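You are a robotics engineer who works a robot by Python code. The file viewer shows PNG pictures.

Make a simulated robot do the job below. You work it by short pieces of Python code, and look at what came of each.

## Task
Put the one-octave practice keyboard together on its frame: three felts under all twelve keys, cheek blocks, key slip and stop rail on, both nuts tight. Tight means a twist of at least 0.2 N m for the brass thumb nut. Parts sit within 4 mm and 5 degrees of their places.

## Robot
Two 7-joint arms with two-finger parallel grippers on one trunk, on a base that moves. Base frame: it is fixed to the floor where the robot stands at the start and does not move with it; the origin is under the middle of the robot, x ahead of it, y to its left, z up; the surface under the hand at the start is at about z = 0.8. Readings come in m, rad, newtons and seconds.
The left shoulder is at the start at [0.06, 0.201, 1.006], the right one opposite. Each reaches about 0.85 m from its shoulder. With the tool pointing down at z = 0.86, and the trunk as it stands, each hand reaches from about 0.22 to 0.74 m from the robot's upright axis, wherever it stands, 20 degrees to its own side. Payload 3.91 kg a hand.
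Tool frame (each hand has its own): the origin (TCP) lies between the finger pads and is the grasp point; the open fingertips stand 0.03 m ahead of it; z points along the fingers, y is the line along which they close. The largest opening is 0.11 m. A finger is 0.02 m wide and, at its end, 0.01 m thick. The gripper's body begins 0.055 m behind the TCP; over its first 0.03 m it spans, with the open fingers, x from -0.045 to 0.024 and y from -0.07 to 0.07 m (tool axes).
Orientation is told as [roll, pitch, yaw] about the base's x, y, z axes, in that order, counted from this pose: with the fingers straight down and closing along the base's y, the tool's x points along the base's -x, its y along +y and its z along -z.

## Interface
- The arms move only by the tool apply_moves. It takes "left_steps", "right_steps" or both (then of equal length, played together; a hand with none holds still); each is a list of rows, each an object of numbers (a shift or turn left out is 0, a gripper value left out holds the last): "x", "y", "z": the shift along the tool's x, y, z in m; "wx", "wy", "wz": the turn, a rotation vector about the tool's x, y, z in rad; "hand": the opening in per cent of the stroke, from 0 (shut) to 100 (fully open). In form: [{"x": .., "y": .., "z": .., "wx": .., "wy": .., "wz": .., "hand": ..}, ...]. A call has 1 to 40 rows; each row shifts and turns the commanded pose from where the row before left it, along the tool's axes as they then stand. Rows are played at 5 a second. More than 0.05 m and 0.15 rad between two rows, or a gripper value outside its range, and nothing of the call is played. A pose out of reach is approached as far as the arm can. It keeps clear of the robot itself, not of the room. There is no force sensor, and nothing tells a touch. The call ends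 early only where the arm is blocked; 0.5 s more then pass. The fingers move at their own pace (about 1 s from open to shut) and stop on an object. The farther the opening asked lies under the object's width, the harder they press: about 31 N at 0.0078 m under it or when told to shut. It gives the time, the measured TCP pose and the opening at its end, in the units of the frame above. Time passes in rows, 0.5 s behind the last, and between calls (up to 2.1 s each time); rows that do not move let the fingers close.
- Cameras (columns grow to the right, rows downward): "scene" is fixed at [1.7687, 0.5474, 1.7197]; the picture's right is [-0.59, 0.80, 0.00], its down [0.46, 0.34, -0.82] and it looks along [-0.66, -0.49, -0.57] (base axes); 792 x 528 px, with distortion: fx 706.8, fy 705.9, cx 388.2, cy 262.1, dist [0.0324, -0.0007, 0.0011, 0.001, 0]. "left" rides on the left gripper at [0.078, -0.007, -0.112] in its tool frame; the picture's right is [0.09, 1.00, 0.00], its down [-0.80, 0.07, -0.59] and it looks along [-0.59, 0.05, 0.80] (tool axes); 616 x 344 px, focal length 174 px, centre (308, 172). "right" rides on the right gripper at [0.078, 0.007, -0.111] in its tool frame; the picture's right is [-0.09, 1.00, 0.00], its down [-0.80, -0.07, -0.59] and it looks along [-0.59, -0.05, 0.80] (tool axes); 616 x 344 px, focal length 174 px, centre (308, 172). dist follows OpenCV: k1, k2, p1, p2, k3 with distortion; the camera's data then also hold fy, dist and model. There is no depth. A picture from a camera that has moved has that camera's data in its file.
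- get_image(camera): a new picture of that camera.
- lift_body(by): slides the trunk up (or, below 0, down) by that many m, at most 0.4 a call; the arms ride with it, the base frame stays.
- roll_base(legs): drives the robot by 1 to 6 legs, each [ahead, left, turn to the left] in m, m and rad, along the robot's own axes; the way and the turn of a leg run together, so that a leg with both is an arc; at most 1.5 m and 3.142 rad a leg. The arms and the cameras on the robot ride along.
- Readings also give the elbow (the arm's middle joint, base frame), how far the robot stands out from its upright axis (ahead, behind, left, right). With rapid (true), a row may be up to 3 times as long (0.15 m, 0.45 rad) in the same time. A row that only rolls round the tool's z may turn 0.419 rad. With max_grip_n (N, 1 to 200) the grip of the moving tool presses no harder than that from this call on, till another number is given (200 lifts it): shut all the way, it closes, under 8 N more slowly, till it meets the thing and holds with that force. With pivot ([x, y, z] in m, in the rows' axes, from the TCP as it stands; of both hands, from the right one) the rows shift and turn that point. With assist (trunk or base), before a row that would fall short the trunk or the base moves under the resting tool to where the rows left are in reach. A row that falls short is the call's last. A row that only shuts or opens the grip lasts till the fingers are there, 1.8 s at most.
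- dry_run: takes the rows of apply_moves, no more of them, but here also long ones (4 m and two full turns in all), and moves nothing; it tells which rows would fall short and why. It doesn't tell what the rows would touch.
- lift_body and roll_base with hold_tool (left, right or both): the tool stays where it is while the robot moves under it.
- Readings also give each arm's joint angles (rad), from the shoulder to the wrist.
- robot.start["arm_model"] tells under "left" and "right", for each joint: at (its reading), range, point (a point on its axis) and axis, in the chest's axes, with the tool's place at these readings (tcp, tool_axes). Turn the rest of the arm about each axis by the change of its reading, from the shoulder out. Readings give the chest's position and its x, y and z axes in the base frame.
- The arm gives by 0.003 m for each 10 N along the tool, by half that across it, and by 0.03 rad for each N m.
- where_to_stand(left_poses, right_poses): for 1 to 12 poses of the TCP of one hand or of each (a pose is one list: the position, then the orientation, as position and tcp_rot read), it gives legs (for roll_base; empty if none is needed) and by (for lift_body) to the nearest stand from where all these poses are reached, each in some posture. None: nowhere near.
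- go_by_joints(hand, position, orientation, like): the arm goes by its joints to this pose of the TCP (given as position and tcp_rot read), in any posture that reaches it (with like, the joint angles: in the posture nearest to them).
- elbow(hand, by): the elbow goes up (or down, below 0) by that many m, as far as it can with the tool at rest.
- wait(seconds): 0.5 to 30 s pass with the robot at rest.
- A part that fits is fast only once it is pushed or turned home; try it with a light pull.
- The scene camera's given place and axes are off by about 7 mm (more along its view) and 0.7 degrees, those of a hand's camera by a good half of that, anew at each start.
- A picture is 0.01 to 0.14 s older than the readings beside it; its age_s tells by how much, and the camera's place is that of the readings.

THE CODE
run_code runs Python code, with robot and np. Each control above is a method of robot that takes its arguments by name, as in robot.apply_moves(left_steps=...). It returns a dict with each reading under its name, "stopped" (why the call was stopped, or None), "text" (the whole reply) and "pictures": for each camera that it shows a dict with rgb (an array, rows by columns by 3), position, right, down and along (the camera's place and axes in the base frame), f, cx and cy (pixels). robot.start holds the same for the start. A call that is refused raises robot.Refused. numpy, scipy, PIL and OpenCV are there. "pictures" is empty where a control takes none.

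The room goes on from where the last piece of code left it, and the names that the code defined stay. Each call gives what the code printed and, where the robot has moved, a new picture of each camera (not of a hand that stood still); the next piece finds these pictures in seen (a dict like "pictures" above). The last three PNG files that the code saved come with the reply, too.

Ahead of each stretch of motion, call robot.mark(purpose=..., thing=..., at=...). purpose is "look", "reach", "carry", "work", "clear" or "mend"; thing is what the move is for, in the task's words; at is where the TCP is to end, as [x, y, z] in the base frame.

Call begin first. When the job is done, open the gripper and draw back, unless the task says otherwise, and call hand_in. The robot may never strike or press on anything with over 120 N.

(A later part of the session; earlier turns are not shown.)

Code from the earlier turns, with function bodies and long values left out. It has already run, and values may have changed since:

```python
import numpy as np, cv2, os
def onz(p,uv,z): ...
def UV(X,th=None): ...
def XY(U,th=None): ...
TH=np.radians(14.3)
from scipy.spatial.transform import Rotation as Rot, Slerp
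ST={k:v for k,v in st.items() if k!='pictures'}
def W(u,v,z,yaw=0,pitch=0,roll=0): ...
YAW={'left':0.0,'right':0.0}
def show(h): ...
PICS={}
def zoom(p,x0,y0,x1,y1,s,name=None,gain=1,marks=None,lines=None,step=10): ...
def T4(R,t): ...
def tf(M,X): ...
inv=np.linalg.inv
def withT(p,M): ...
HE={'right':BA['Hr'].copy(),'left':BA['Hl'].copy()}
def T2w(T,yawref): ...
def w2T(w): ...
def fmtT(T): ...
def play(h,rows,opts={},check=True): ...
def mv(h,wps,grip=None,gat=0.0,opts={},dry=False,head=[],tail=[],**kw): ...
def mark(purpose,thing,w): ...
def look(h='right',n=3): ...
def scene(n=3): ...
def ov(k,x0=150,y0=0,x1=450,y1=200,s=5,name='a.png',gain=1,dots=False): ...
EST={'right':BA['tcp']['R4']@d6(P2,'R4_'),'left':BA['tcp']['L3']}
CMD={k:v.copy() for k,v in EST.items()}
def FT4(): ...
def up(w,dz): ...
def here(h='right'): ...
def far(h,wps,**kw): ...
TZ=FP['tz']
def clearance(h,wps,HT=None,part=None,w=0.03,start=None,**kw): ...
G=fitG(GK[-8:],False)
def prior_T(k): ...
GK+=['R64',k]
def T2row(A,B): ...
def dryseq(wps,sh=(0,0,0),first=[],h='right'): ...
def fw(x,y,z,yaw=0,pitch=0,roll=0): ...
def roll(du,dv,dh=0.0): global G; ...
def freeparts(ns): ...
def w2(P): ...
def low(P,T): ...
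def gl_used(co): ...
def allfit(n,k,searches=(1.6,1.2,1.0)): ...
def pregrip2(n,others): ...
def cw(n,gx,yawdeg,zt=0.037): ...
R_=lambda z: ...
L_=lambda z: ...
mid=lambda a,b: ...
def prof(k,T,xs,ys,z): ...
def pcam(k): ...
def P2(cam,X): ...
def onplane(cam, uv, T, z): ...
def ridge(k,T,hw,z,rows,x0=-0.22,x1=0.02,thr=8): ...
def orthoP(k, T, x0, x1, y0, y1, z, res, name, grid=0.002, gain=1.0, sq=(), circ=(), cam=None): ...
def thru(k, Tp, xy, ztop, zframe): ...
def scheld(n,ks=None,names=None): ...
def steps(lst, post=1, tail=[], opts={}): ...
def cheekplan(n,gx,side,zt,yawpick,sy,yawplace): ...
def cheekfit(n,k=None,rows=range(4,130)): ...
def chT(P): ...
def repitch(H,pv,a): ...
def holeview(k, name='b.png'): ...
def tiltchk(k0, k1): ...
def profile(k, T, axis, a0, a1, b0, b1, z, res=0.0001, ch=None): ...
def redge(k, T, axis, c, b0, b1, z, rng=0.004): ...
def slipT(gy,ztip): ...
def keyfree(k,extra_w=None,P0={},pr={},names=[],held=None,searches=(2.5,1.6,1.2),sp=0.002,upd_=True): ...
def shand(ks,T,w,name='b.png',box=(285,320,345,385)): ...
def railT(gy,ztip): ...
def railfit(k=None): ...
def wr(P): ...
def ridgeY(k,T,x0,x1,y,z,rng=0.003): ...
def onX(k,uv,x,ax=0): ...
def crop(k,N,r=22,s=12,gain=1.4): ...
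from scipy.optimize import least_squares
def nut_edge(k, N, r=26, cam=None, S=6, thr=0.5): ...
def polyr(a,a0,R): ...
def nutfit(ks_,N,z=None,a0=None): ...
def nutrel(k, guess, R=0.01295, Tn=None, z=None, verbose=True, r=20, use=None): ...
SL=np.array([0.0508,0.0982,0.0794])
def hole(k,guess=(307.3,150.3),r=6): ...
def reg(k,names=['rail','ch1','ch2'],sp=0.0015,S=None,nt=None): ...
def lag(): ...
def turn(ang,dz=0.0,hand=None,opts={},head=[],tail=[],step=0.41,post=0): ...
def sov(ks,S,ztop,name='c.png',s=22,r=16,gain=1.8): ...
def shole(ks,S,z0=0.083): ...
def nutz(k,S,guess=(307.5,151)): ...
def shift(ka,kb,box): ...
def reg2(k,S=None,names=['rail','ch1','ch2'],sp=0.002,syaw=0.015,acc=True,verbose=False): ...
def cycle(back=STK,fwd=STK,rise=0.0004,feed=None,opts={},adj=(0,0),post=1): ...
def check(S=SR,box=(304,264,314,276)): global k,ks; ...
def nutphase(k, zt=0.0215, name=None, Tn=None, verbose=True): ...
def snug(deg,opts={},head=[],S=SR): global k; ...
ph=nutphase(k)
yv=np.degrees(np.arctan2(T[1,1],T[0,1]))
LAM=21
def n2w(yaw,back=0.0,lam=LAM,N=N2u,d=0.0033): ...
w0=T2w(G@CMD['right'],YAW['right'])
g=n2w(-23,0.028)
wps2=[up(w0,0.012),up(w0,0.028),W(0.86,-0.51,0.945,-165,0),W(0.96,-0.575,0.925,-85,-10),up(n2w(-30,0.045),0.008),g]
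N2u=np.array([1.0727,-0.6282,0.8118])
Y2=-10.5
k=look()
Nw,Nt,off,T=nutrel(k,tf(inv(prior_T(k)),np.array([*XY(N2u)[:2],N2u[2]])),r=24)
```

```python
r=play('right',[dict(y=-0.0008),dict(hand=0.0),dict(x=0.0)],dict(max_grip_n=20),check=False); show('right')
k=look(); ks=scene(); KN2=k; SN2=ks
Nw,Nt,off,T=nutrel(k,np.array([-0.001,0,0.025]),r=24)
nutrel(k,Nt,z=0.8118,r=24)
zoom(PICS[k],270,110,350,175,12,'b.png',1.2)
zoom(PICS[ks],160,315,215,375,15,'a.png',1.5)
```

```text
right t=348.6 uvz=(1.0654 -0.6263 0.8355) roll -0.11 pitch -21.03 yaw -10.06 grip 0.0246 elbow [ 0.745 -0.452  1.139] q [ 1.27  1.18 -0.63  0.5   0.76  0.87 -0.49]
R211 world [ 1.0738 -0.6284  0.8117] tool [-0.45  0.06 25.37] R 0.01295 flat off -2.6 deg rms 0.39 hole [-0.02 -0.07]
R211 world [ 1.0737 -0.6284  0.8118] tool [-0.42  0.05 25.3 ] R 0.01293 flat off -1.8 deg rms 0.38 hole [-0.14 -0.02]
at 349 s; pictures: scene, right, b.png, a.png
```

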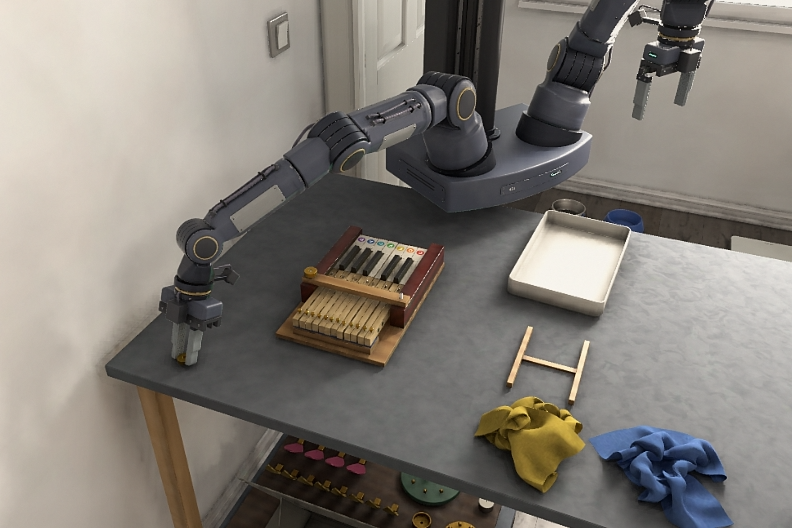

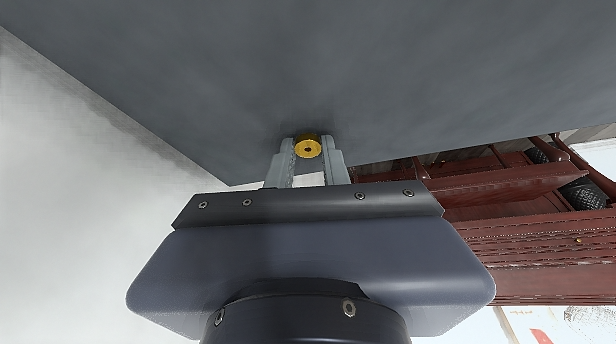

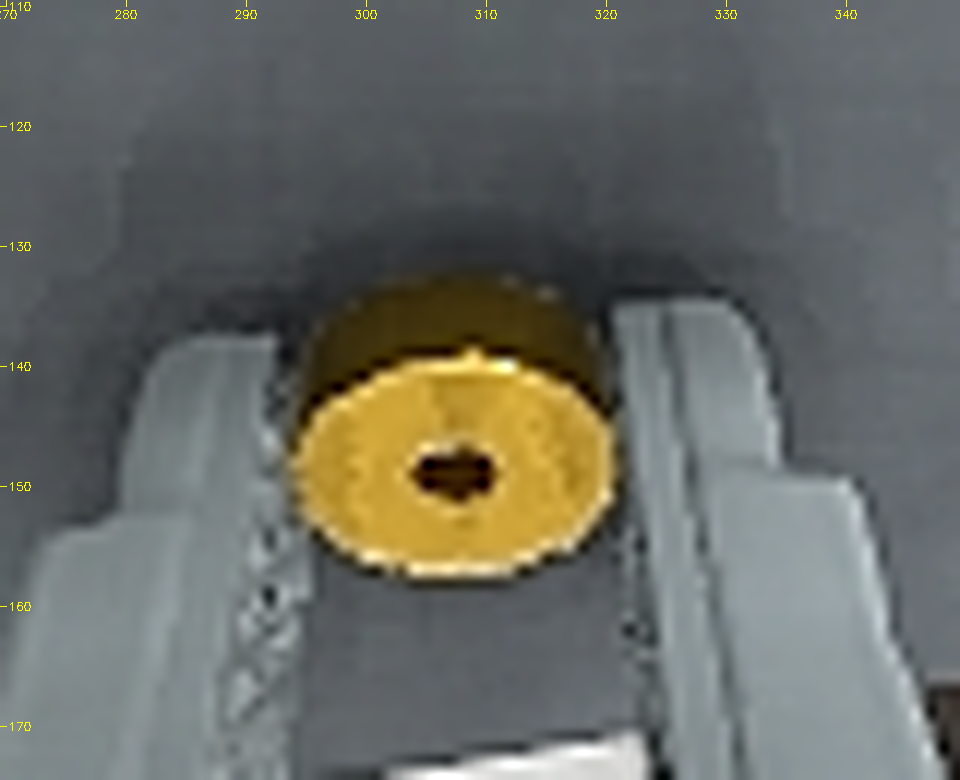

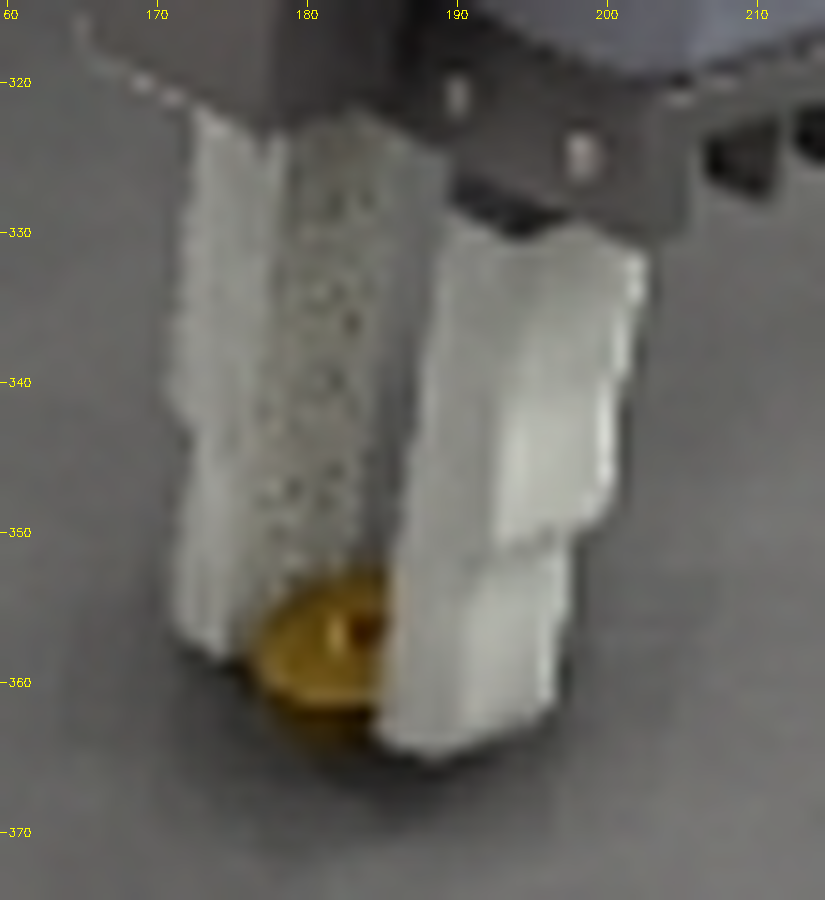

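```python
NT2=np.array([-0.00043,0.00005,0.0253]); LAM2=21.05
def s2w(ztop,yaw=160,lam=LAM2,nt=NT2,S=SL,dx=0,dy=0):
    T=w2T(fw(S[0]+dx,S[1]+dy,ztop,yaw,-lam,0))@T4(np.eye(3),-nt); return T2w(T,TH+np.radians(yaw))
w0=T2w(G@CMD['right'],YAW['right']); print(np.degrees(w0[5]-TH))
g=s2w(0.0794+0.0114+0.005)
wps3=[up(w0,0.025),W(1.02,-0.585,0.905,15,-21),W(0.93,-0.45,0.945,85,-21),W(0.85,-0.33,0.945,148,-21),up(g,0.01),g]
far('right',wps3,dry=True,opts=dict(rapid=True),vmax=0.05,wmax=0.25); clearance('right',wps3,w=0.025)
dryseq([g,s2w(0.084),s2w(0.084,lam=0,nt=np.array([0,0,0.022]))],first=wps3[:-1]);
```

```text
-10.500000000000007
15 every row is in reach
clear {'wall': 0.097, 'chest': 0.295, 'stud': 0.013}
every row is in reach
at 349 s; pictures: scene
```

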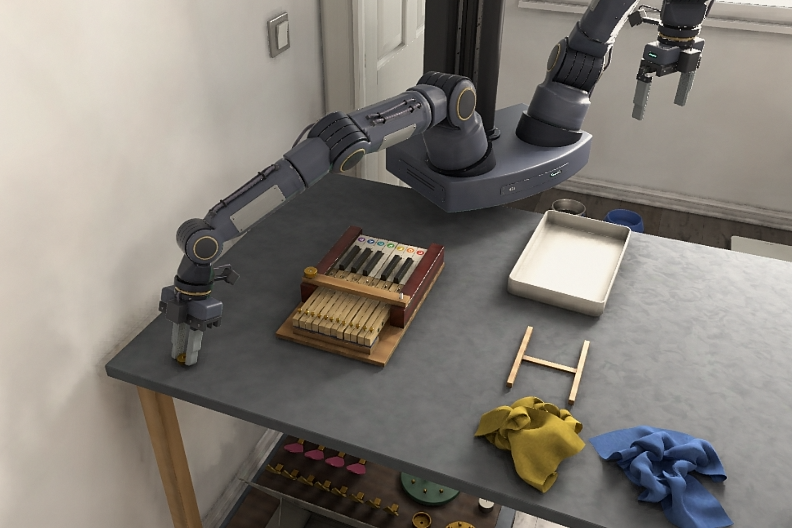

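```python
g=s2w(0.0794+0.0114+0.007); wps3[-2:]=[up(g,0.009),g]
mark('carry','brass thumb nut',s2w(0.0845))
r=far('right',wps3,opts=dict(rapid=True),vmax=0.05,wmax=0.25,post=2)
k=look(); ks=scene(); P,T=reg2(k,verbose=True,sp=0.003)
def nut2pos(T):
    F=inv(FT4())@T; ax=np.array([np.sin(np.radians(LAM2)),0,np.cos(np.radians(LAM2))]); t=tf(F,NT2); b=tf(F,NT2+0.0114*ax)
    print('nut top',(t*1000).round(2),'bottom off stud',((b-SL)*1000).round(2),'tilt deg',np.degrees((F[:3,:3]@ax)[:2]).round(2)); return b-SL
d=nut2pos(T); print(hole(KN2,(307.3,149)),hole(k,(307.3,149)))
ov(k,200,20,520,220,4,'a.png',1.2)
zoom(PICS[k],270,110,350,175,12,'b.png',1.2)
zoom(PICS[ks],375,260,430,315,15,'c.png',1.5)
```

```text
right t=352.1 uvz=(0.8279 -0.2965 0.9202) roll 0.17 pitch -20.80 yaw 160.22 grip 0.0246 elbow [ 0.687 -0.365  1.341] q [ 0.79  0.6  -0.15  1.53  0.02  1.08 -2.73]
R213/k3 n100 0.33px R213/ch1 n45 0.34px R213/F n36 0.29px R213/E n32 0.35px R213/B n90 0.27px R213/rail n398 0.35px R213/ch2 n118 0.26px R213/k1 n82 0.51px R213/k4 n14 0.38px R213/k5 n51 0.40px R213/fr n42 0.21px R213/A n67 0.28px R213/G n65 0.42px R213/C n78 0.40px R213/k2 n73 0.37px R213/D n17 0.20px
R213 vis (0.8283 -0.2982 0.9195) r0.08 p-20.84 y160.16 | read-vis [-0.7 -1.4 -0.3 -1.6  0.6 -1.2] pred-vis [-1.1 -0.3 -1.8  2.4 -3.6  2.6]
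R213 TCP in frame [ 60.    94.52 119.21] roll play 0.3 mrad
nut top [51.14 97.68 95.72] bottom off stud [ 0.37 -0.55  4.92] tilt deg [ 0.17 -0.14]
(array([307.49, 149.07]), np.float64(2.7)) (array([307.54, 149.16]), np.float64(2.79))
at 352 s; pictures: scene, right, a.png, b.png, c.png
```

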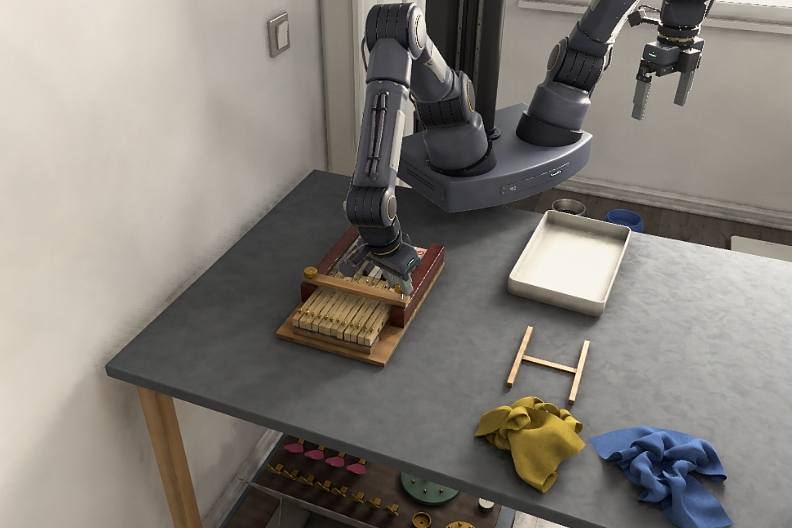

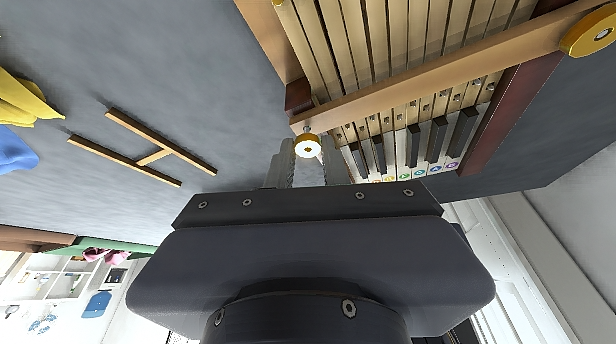

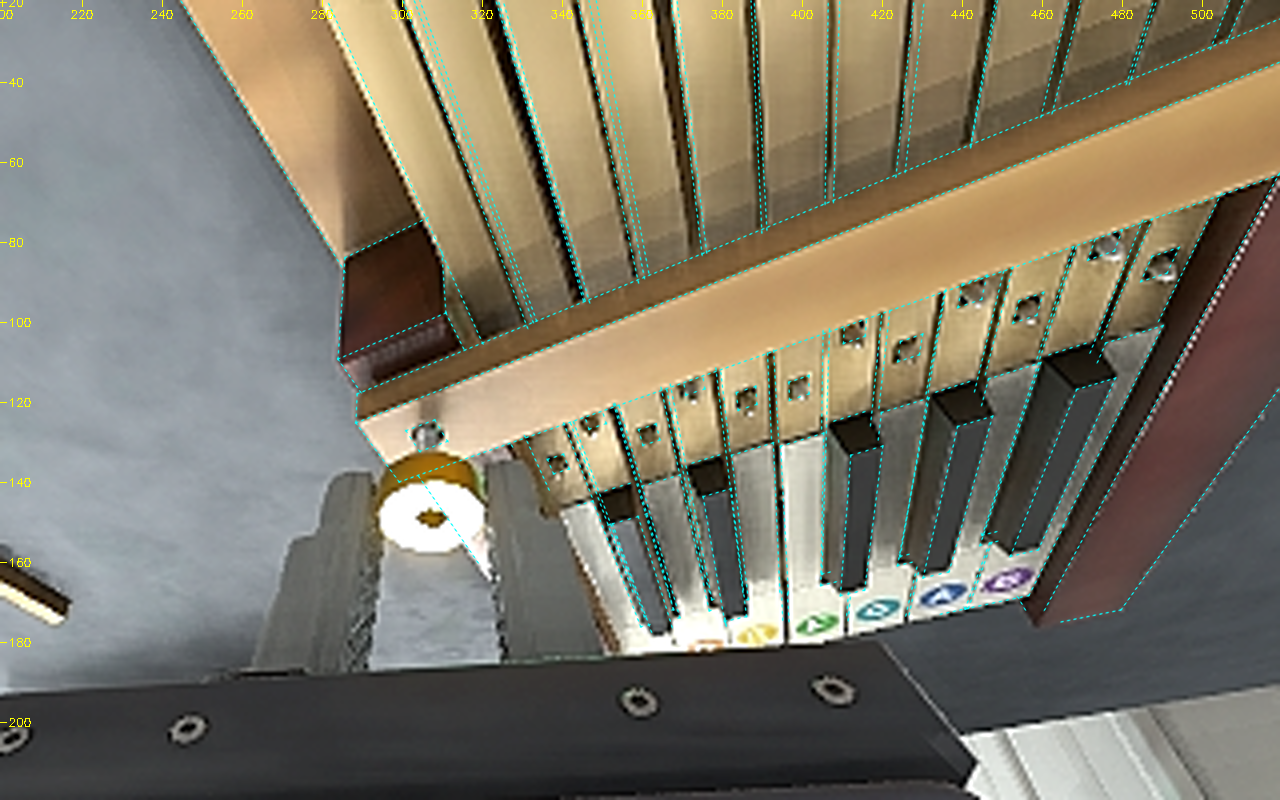

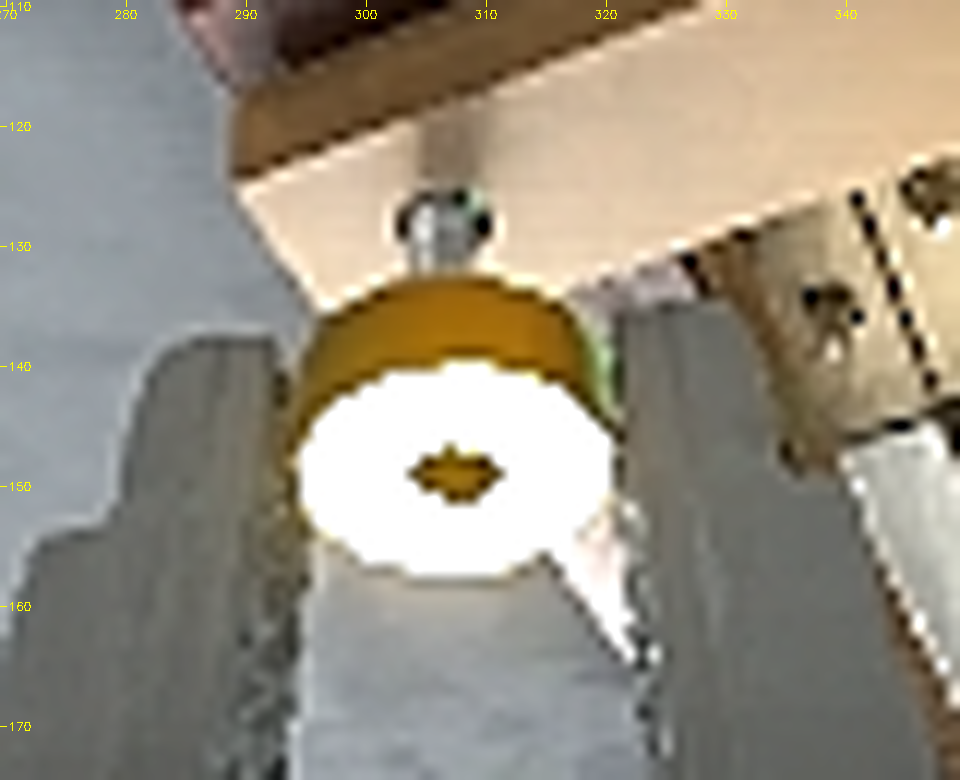

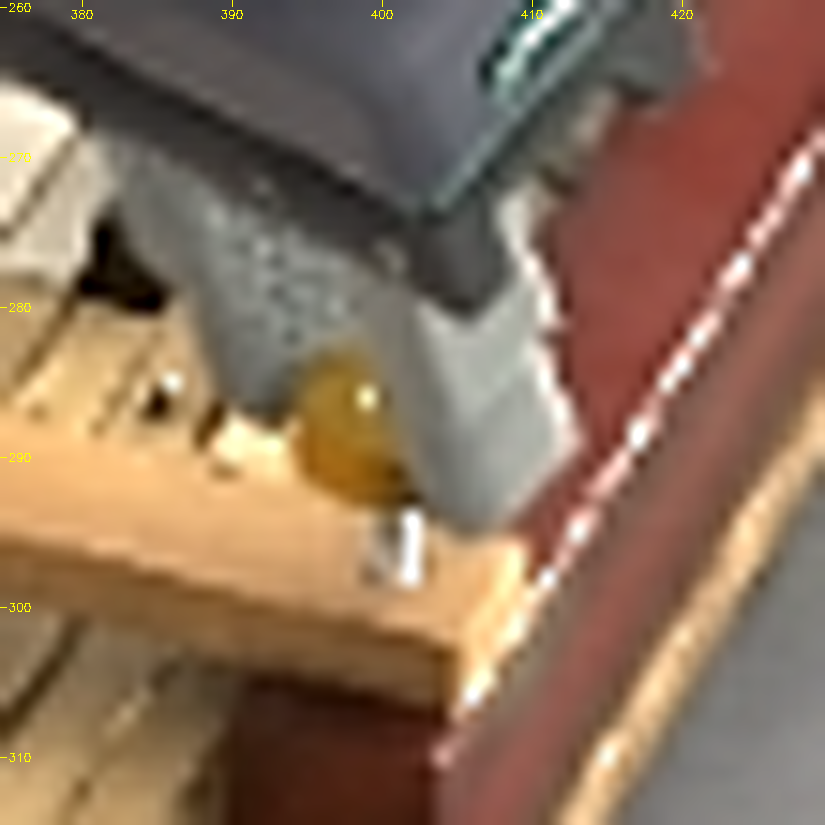

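```python
print(P2(pcam(k),tf(FT4(),[[SL[0],SL[1],0.068],[SL[0],SL[1],0.072]])))
print(lag())
r=steps([(-0.0004,0.0005,-0.0035)]); print(lag())
k=look(); P,T=reg2(k); d=nut2pos(T)
zoom(PICS[k],270,110,350,175,12,'b.png',1.2)
```

```text
[[306.43352902 128.58317584]
 [306.53437119 131.38419589]]
[ 3.1  0.1 -0.3 -3.7  1.6 -1.5]
right t=352.8 uvz=(0.8271 -0.2966 0.9178) roll 0.17 pitch -20.80 yaw 160.22 grip 0.0246 elbow [ 0.687 -0.364  1.339] q [ 0.8   0.6  -0.15  1.52  0.02  1.07 -2.73]
[ 2.5  0.8 -1.2 -3.7  1.6 -1.5]
R215 vis (0.8290 -0.2978 0.9167) r0.04 p-20.74 y160.01 | read-vis [-1.6  0.   0.2 -2.2 -0.8 -2.4] pred-vis [-0.8  0.3  1.  -1.6 -1.8 -2.4]
R215 TCP in frame [ 60.75  94.92 116.39] roll play 2.4 mrad
nut top [51.94 98.1  92.88] bottom off stud [ 1.2  -0.12  2.08] tilt deg [ 0.27 -0.14]
at 353 s; pictures: scene, right, b.png
```

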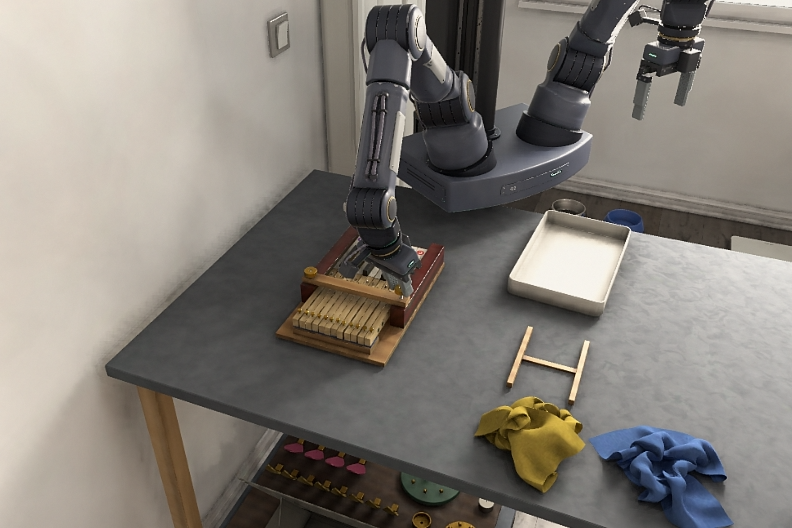

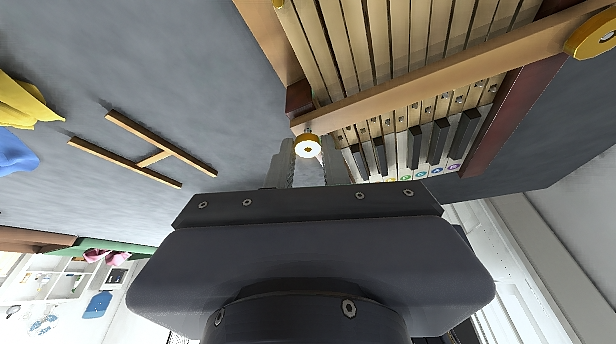

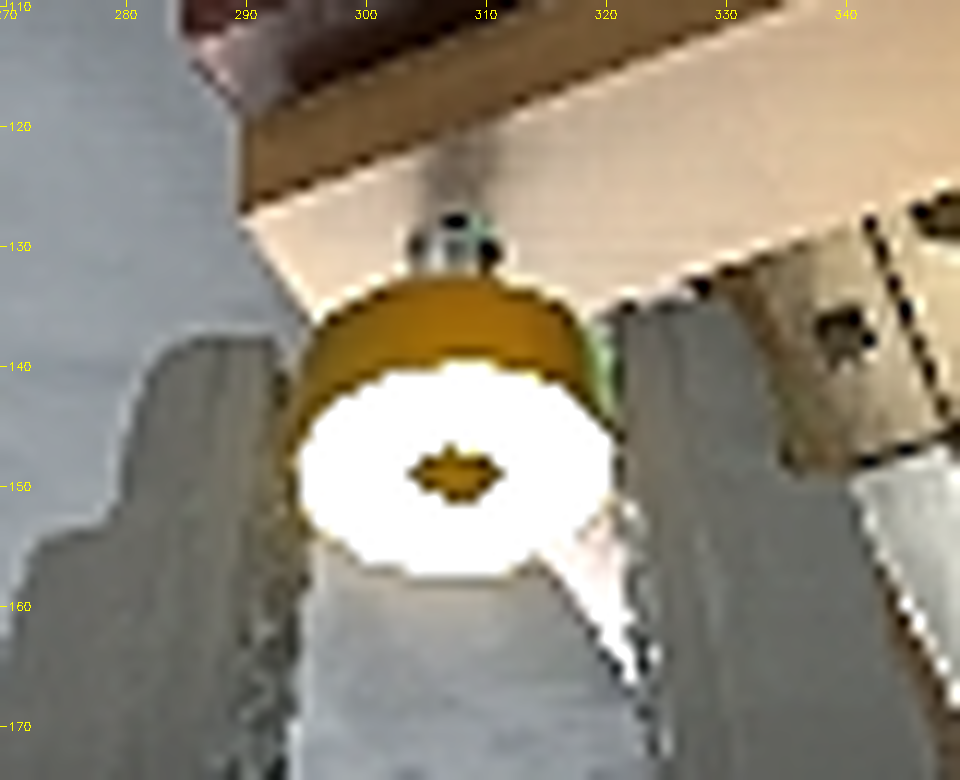

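```python
k1_,k2_='R213',k
for bx in [(286,112,335,132),(400,120,470,165),(400,40,500,100),(310,10,400,60),(555,10,610,55),(75,110,190,160)]:
    try: print(bx,shift(k1_,k2_,bx))
    except Exception as e: print(bx,'fail')
# relative pose from tracked points on known planes
def relpose(ka,kb,pts):
    ca=pcam(ka); Ta=PICS[ka]['T']; X=[];U=[]
    for (u,v,z) in pts:
        try: s,cc=shift(ka,kb,(u-9,v-9,u+10,v+10))
        except Exception: continue
        if cc>0.93: X.append(onz(ca,np.array([[u,v]],float),FT4()[2,3]+z)[0]); U.append(np.array([u,v])+s)
    X=np.array(X);U=np.array(U)
    def f(p): 
        T=Ta@T4(Rot.from_rotvec(p[3:]).as_matrix(),p[:3]); return np.r_[(P2(withT(PICS[kb],T@HE['right']),X)-U).ravel()/0.15,p[3:]/0.0015]
    s=least_squares(f,np.zeros(6),loss='soft_l1',x_scale=1e-3); T=Ta@T4(Rot.from_rotvec(s.x[3:]).as_matrix(),s.x[:3]); print(len(X),'pts rms px %.2f'%(np.sqrt((s.fun[:-3]**2).mean())*0.15),(s.x*1000).round(2)); return T
pts=[(296,119,0.068),(306,121,0.068),(300,100,0.054),(291,86,0.01),(362,128,0.0456),(386,119,0.0456),(399,116,0.0456),(426,107,0.0456),(443,93,0.0456),(456,96,0.0456),(476,81,0.0456),(490,86,0.0456),(413,128,0.055),(440,121,0.055),(469,111,0.055),(435,168,0.0476),(451,164,0.0476),(404,175,0.0476),(112,112,0.005),(73,138,0.005),(178,180,0.005),(212,170,0.005),(168,150,0.005),(140,163,0.005),(345,90,0.05),(390,72,0.05),(425,58,0.05),(462,45,0.05)]
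Tb=relpose(k1_,k2_,pts); nut2pos(Tb); nut2pos(PICS[k1_]['T'])
print(PICS[k1_]['st']['right_position'],ST['right_position'],UV(np.array(ST['right_position'])-np.array(PICS[k1_]['st']['right_position'])))
for kk in (k1_,k2_):
    for sp in (0.001,0.004): P,T=reg2(kk,acc=False,sp=sp,syaw=0.002); nut2pos(T)
```

```text
(286, 112, 335, 132) (array([0.99, 2.26]), 0.95)
(400, 120, 470, 165) (array([1.53, 1.86]), 0.953)
(400, 40, 500, 100) (array([2.04, 2.28]), 0.942)
(310, 10, 400, 60) (array([1.92, 5.55]), 0.978)
(555, 10, 610, 55) (array([5.17, 2.1 ]), 0.933)
(75, 110, 190, 160) (array([0.23, 1.82]), 0.978)
12 pts rms px 0.08 [ 1.51 -0.67  2.45  0.72  0.61  2.03]
nut top [51.89 98.13 92.88] bottom off stud [ 1.13 -0.1   2.08] tilt deg [ 0.2  -0.16]
nut top [51.14 97.68 95.72] bottom off stud [ 0.37 -0.55  4.92] tilt deg [ 0.17 -0.14]
[0.8755, -0.0828, 0.9202] [0.8747, -0.0831, 0.9178] [-8.49312289e-04 -9.31055092e-05 -2.40000000e-03]
R213 TCP in frame [ 60.25  94.24 119.6 ] roll play 0.8 mrad
nut top [51.41 97.44 96.11] bottom off stud [ 0.65 -0.77  5.31] tilt deg [ 0.2  -0.06]
R213 TCP in frame [ 60.11  94.35 119.4 ] roll play 0.3 mrad
nut top [51.27 97.52 95.91] bottom off stud [ 0.51 -0.7   5.11] tilt deg [ 0.21 -0.12]
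R215 TCP in frame [ 60.85  94.76 116.58] roll play 2.7 mrad
nut top [52.06 97.98 93.07] bottom off stud [ 1.32 -0.24  2.27] tilt deg [ 0.29 -0.09]
R215 TCP in frame [ 60.89  94.73 116.62] roll play 2.7 mrad
nut top [52.1  97.95 93.12] bottom off stud [ 1.35 -0.26  2.32] tilt deg [ 0.29 -0.07]
at 353 s; pictures: none, as the robot has not moved
```

```python
r=steps([(-0.0012,0.0001,-0.0015)]); print(lag())
k=look(); P,T=reg2(k,syaw=0.003); d=nut2pos(T)
```

```text
right t=353.3 uvz=(0.8266 -0.2961 0.9155) roll 0.17 pitch -20.80 yaw 160.11 grip 0.0246 elbow [ 0.687 -0.364  1.339] q [ 0.79  0.6  -0.15  1.53  0.02  1.07 -2.73]
[ 3.2  0.3 -0.7 -3.   1.6  0.3]
R216 vis (0.8283 -0.2973 0.9161) r0.01 p-20.73 y160.03 | read-vis [-1.2  0.6  0.8 -3.2 -0.7 -2.6] pred-vis [ 0.   0.6  0.9 -0.5 -0.3  0.3]
R216 TCP in frame [ 60.03  95.47 115.76] roll play 1.9 mrad
nut top [51.24 98.67 92.25] bottom off stud [0.5  0.44 1.45] tilt deg [ 0.3  -0.12]
at 353 s; pictures: scene
```

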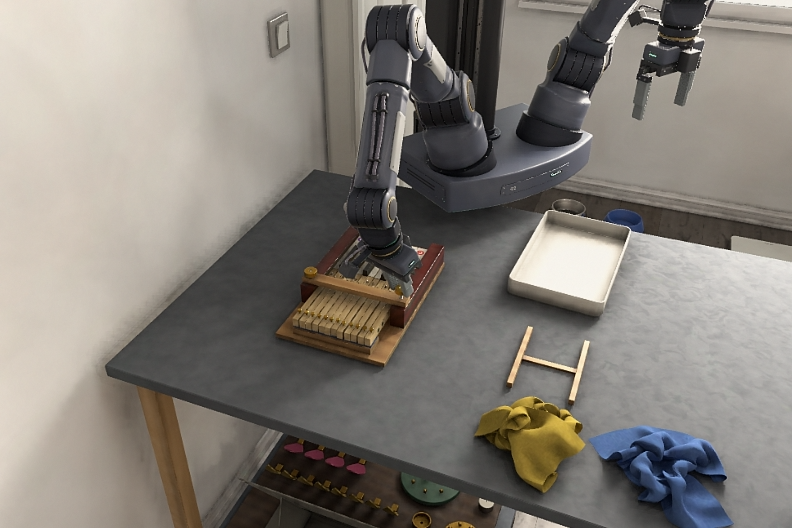

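```python
r=steps([(-0.0005,-0.0003,-0.0015),(0,0,-0.0025)]); print(lag())
k=look(); P,T=reg2(k,syaw=0.003); d=nut2pos(T); print(hole(k,(307.3,149)))
zoom(PICS[k],270,110,350,175,12,'b.png',1.2)
```

```text
right t=354.2 uvz=(0.8257 -0.2971 0.9118) roll 0.06 pitch -20.74 yaw 160.22 grip 0.0246 elbow [ 0.692 -0.364  1.336] q [ 0.8   0.61 -0.14  1.53  0.02  1.06 -2.73]
[ 3.   1.  -0.9 -1.7  2.6 -1.5]
R217 vis (0.8277 -0.2976 0.9116) r-0.06 p-20.70 y160.05 | read-vis [-1.5  0.7  0.3 -2.5 -0.2 -2.8] pred-vis [-0.1 -0.  -0.5 -1.  -0.4  0.3]
R217 TCP in frame [ 59.45  95.18 111.31] roll play 2.0 mrad
nut top [50.67 98.39 87.8 ] bottom off stud [-0.06  0.17 -3.  ] tilt deg [ 0.34 -0.07]
(array([307.55, 149.17]), np.float64(2.79))
at 354 s; pictures: scene, right, b.png
```

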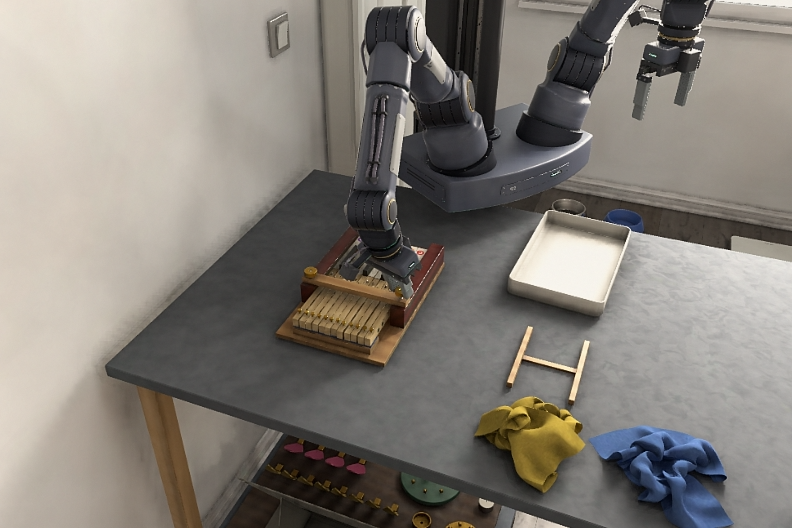

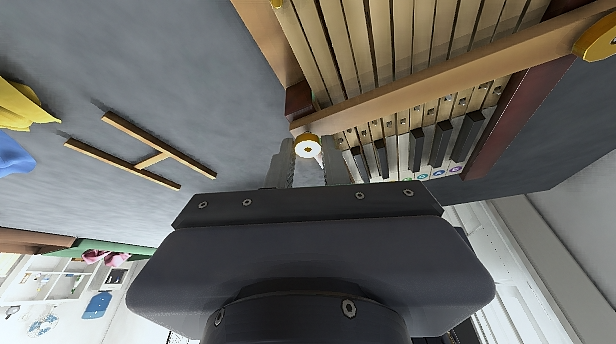

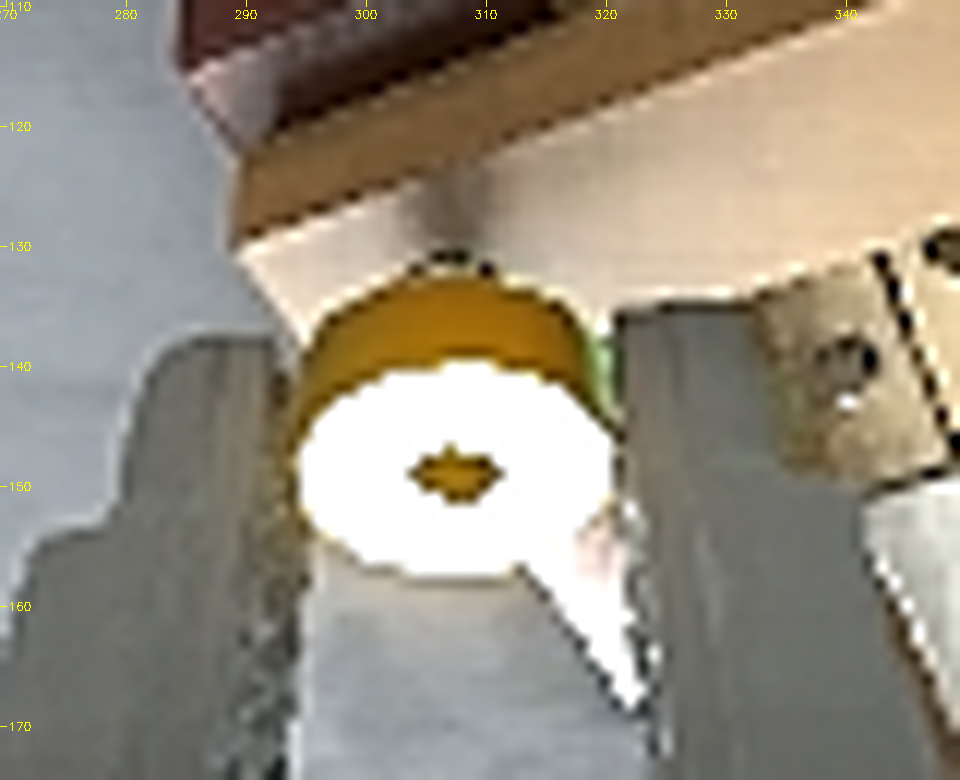

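```python
r=steps([(0,0,-0.0022),(0,0,-0.002)]); print(lag())
k=look(); P,T=reg2(k,syaw=0.003); d=nut2pos(T); print(hole(k,(307.3,149)))
zoom(PICS[k],270,110,350,175,12,'b.png',1.2)
```

```text
right t=354.8 uvz=(0.8278 -0.2962 0.9090) roll 0.06 pitch -20.74 yaw 160.22 grip 0.0246 elbow [ 0.689 -0.363  1.332] q [ 0.8   0.62 -0.14  1.53  0.02  1.05 -2.73]
[ 4.1 -0.5 -2.8 -1.7  2.6 -1.5]
R218 vis (0.8278 -0.2973 0.9081) r0.06 p-20.61 y160.10 | read-vis [-0.4 -0.5 -0.4 -0.6 -1.9 -1. ] pred-vis [ 0.3  0.3  0.7  2.3 -1.6  0.8]
R218 TCP in frame [ 59.52  95.42 107.83] roll play 0.5 mrad
nut top [50.76 98.57 84.3 ] bottom off stud [ 0.03  0.33 -6.5 ] tilt deg [ 0.39 -0.2 ]
(array([307.52, 148.93]), np.float64(2.98))
at 355 s; pictures: scene, b.png
```

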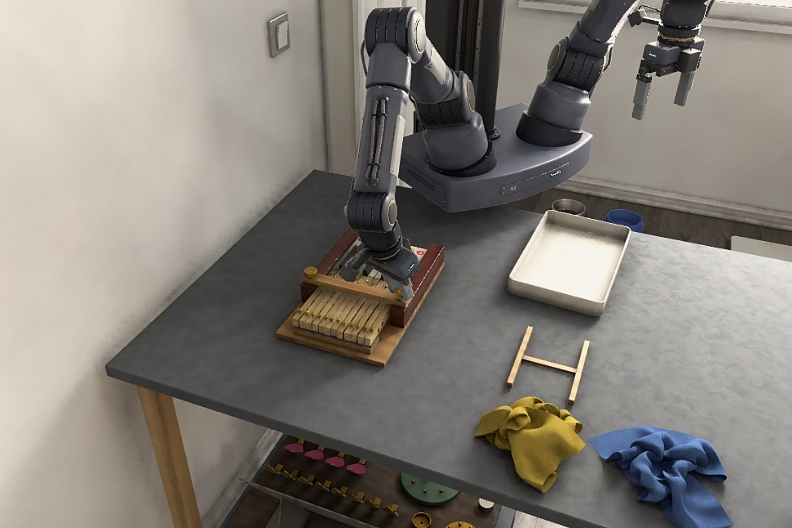

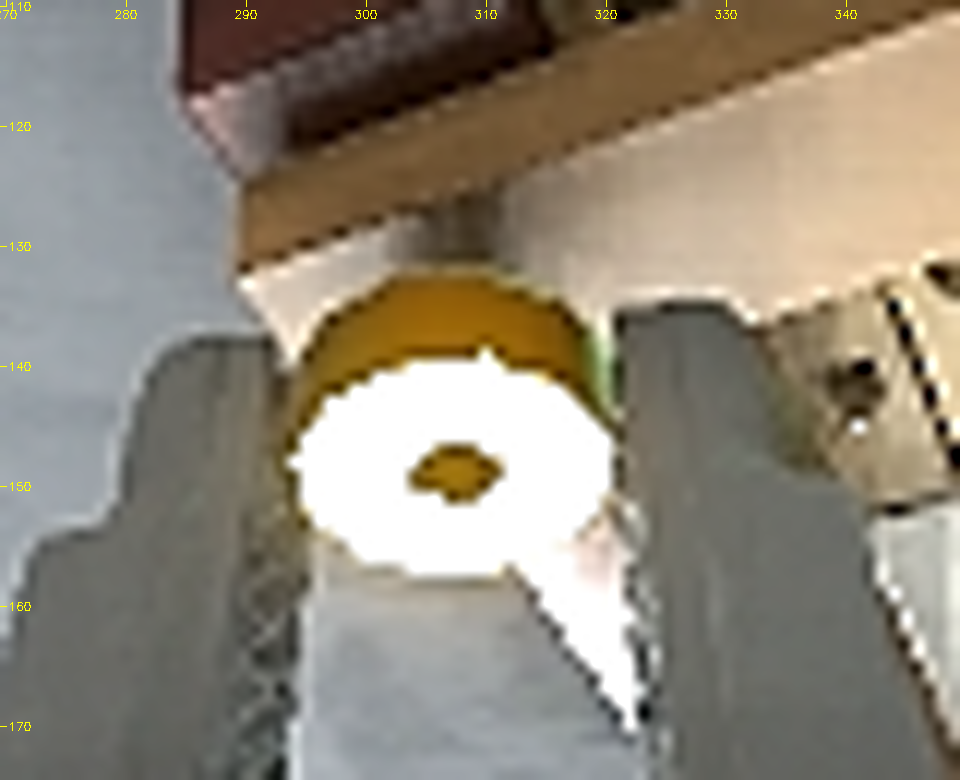

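```python
GK.append(k)
mark('work','brass thumb nut',fw(SL[0],SL[1],0.1065,160))
# the command is ~1 mm under the hand (light press), so aim that much higher
wps=[s2w(0.0843+0.0007,lam=14,nt=np.array([-0.0003,0,0.0243])),s2w(0.0843+0.001,lam=7,nt=np.array([-0.0001,0,0.0232])),s2w(0.0843+0.001,lam=0,nt=np.array([0,0,0.0222]))]
A=EST['right'].copy(); rows=[dict(hand=31.0)]
for w_ in wps: B=w2T(w_); rows.append(T2row(A,B)); A=B
print(rows)
r=play('right',rows+[dict(x=0.0)],{},check=False); YAW['right']=TH+np.radians(160); show('right')
k=look(); ks=scene(); P,T=reg2(k,syaw=0.004); nutz(k,SL); nutphase(k,0.022); print(lag())
zoom(PICS[k],270,110,350,175,12,'b.png',1.2)
zoom(PICS[ks],375,260,430,315,15,'c.png',1.5)
```

```text
[{'hand': 31.0}, {'x': -0.00301929502635101, 'y': 0.00041549568444647117, 'z': 0.0004120569381460548, 'wx': 0.0014785391545327257, 'wy': 0.11541057416753772, 'wz': 0.0016699628955615048}, {'x': -0.00310069072051522, 'y': 1.1275702593849246e-17, 'z': 0.0009696536296981417, 'wx': 3.7260558561322894e-18, 'wy': 0.1221730476396028, 'wz': -3.104871836523782e-18}, {'x': -0.0028054994235940933, 'y': 5.637851296924623e-18, 'z': 0.0011654754335628237, 'wx': -1.0032222511435189e-18, 'wy': 0.12217304763960322, 'wz': -1.1240174034861106e-18}]
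right t=356.8 uvz=(0.8181 -0.2946 0.9060) roll 0.06 pitch -0.40 yaw 160.28 grip 0.0344 elbow [ 0.653 -0.344  1.376] q [ 0.61  0.49 -0.27  1.83 -0.19  0.59 -2.5 ]
R219 vis (0.8186 -0.2944 0.9066) r-0.00 p-0.20 y160.00 | read-vis [-0.4  0.4 -0.2 -1.2 -3.1 -3.5] pred-vis [ 0.4  0.  -1.2 -0.1  3.5 -0.1]
R219 TCP in frame [ 50.38  98.38 106.35] roll play 2.7 mrad
R219 nut top z 84.55 miss px [-0.32 -0.  ] in tool [ 0.53  0.03 21.8 ]
R219 flats off -0.5 deg (+ is clockwise)  amp 0.17 mm  R 12.38  rms 0.13 grip 0.0344
[ 4.3  0.8  1.5 -2.  -2.1 -4.7]
at 357 s; pictures: scene, right, b.png, c.png
```

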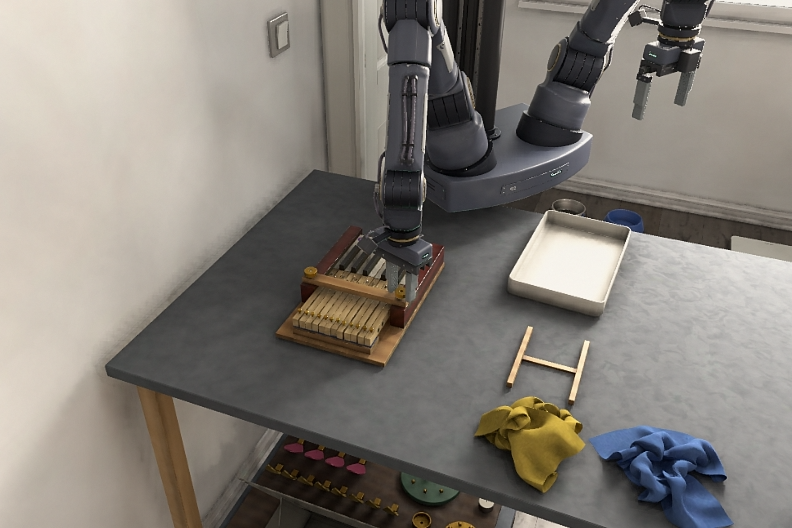

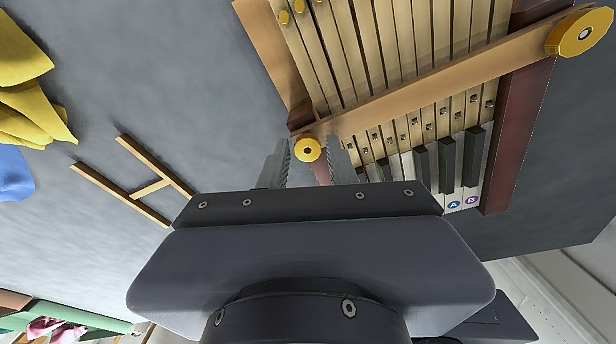

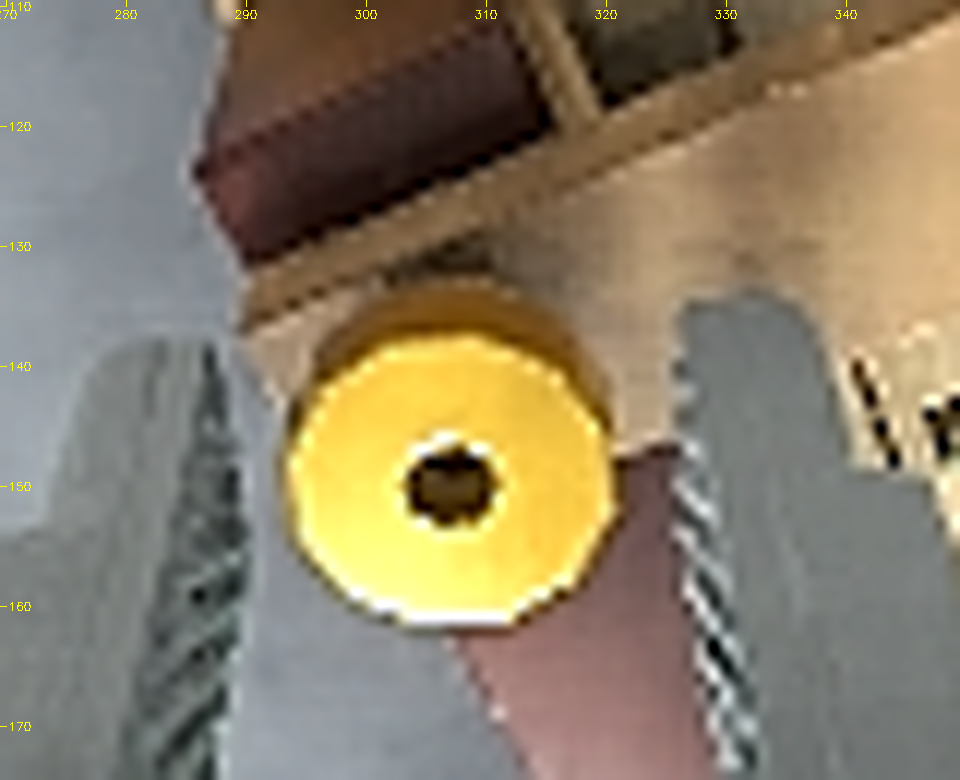

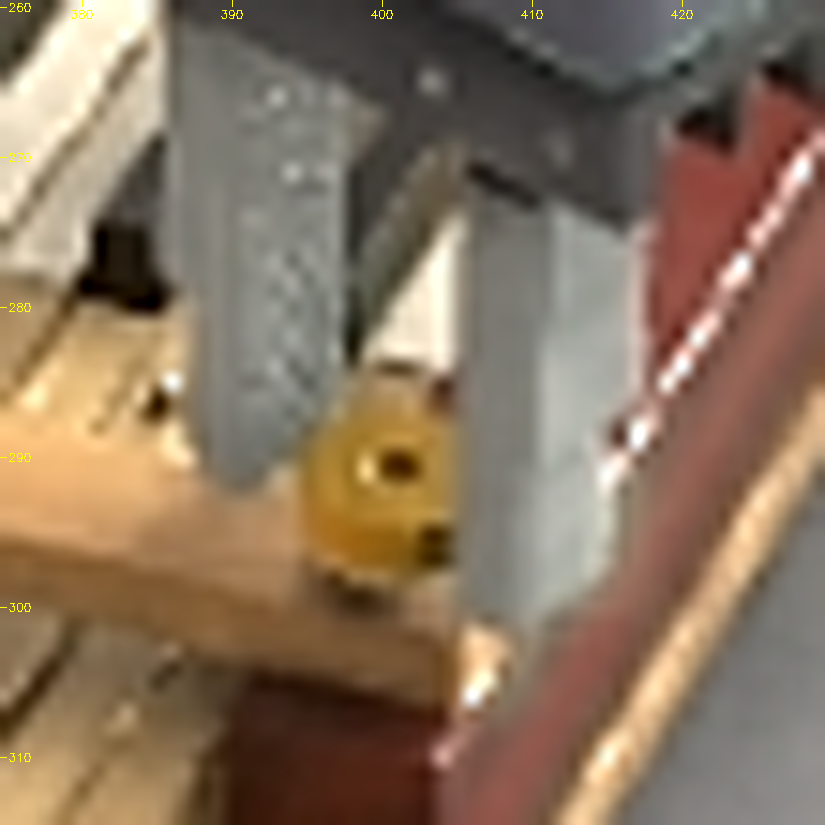

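```python
STK=np.radians(330)
mark('work','brass thumb nut',fw(SL[0],SL[1],0.105,160))
r=turn(STK,0.0007,head=[dict(x=0.0003),dict(hand=0.0),dict(z=0.002)],opts=dict(max_grip_n=15),post=1)
k=look(); ks=scene(); reg2(k); nutz(k,SL); nutphase(k); print(hole(k),ST['right_position'],ST["right joints allow a turn about the tool's z of"])
zoom(PICS[k],270,110,350,175,12,'b.png',1.2)
zoom(PICS[ks],375,260,430,315,15,'c.png',1.5)
```

```text
right t=361.7 uvz=(0.8189 -0.2939 0.9044) roll -0.34 pitch -0.34 yaw -170.37 grip 0.0246 elbow [ 0.618 -0.118  1.274] q [-0.07  1.1  -1.47  1.83  1.18  1.03  2.24]
stopped None lag [ 4.   2.2  0.4  2.7 -2.3  6.7]
R221 vis (0.8188 -0.2945 0.9044) r-0.30 p-0.14 y-170.08 | read-vis [-0.2 -0.2 -0.7  0.7 -2.8  6.1] pred-vis [ 0.1  0.   0.4 -3.5 -0.6 -1.2]
R221 TCP in frame [ 50.58  98.32 104.08] roll play -4.3 mrad
R221 nut top z 83.00 miss px [-0.73 -0.  ] in tool [ 0.25  0.27 21.08]
R221 flats off -1.7 deg (+ is clockwise)  amp 0.15 mm  R 12.58  rms 0.18 grip 0.0246
(array([306.98, 150.74]), np.float64(3.42)) [0.8661, -0.0825, 0.9044] [0.873, -6.283]
at 362 s; pictures: scene, right, b.png, c.png
```

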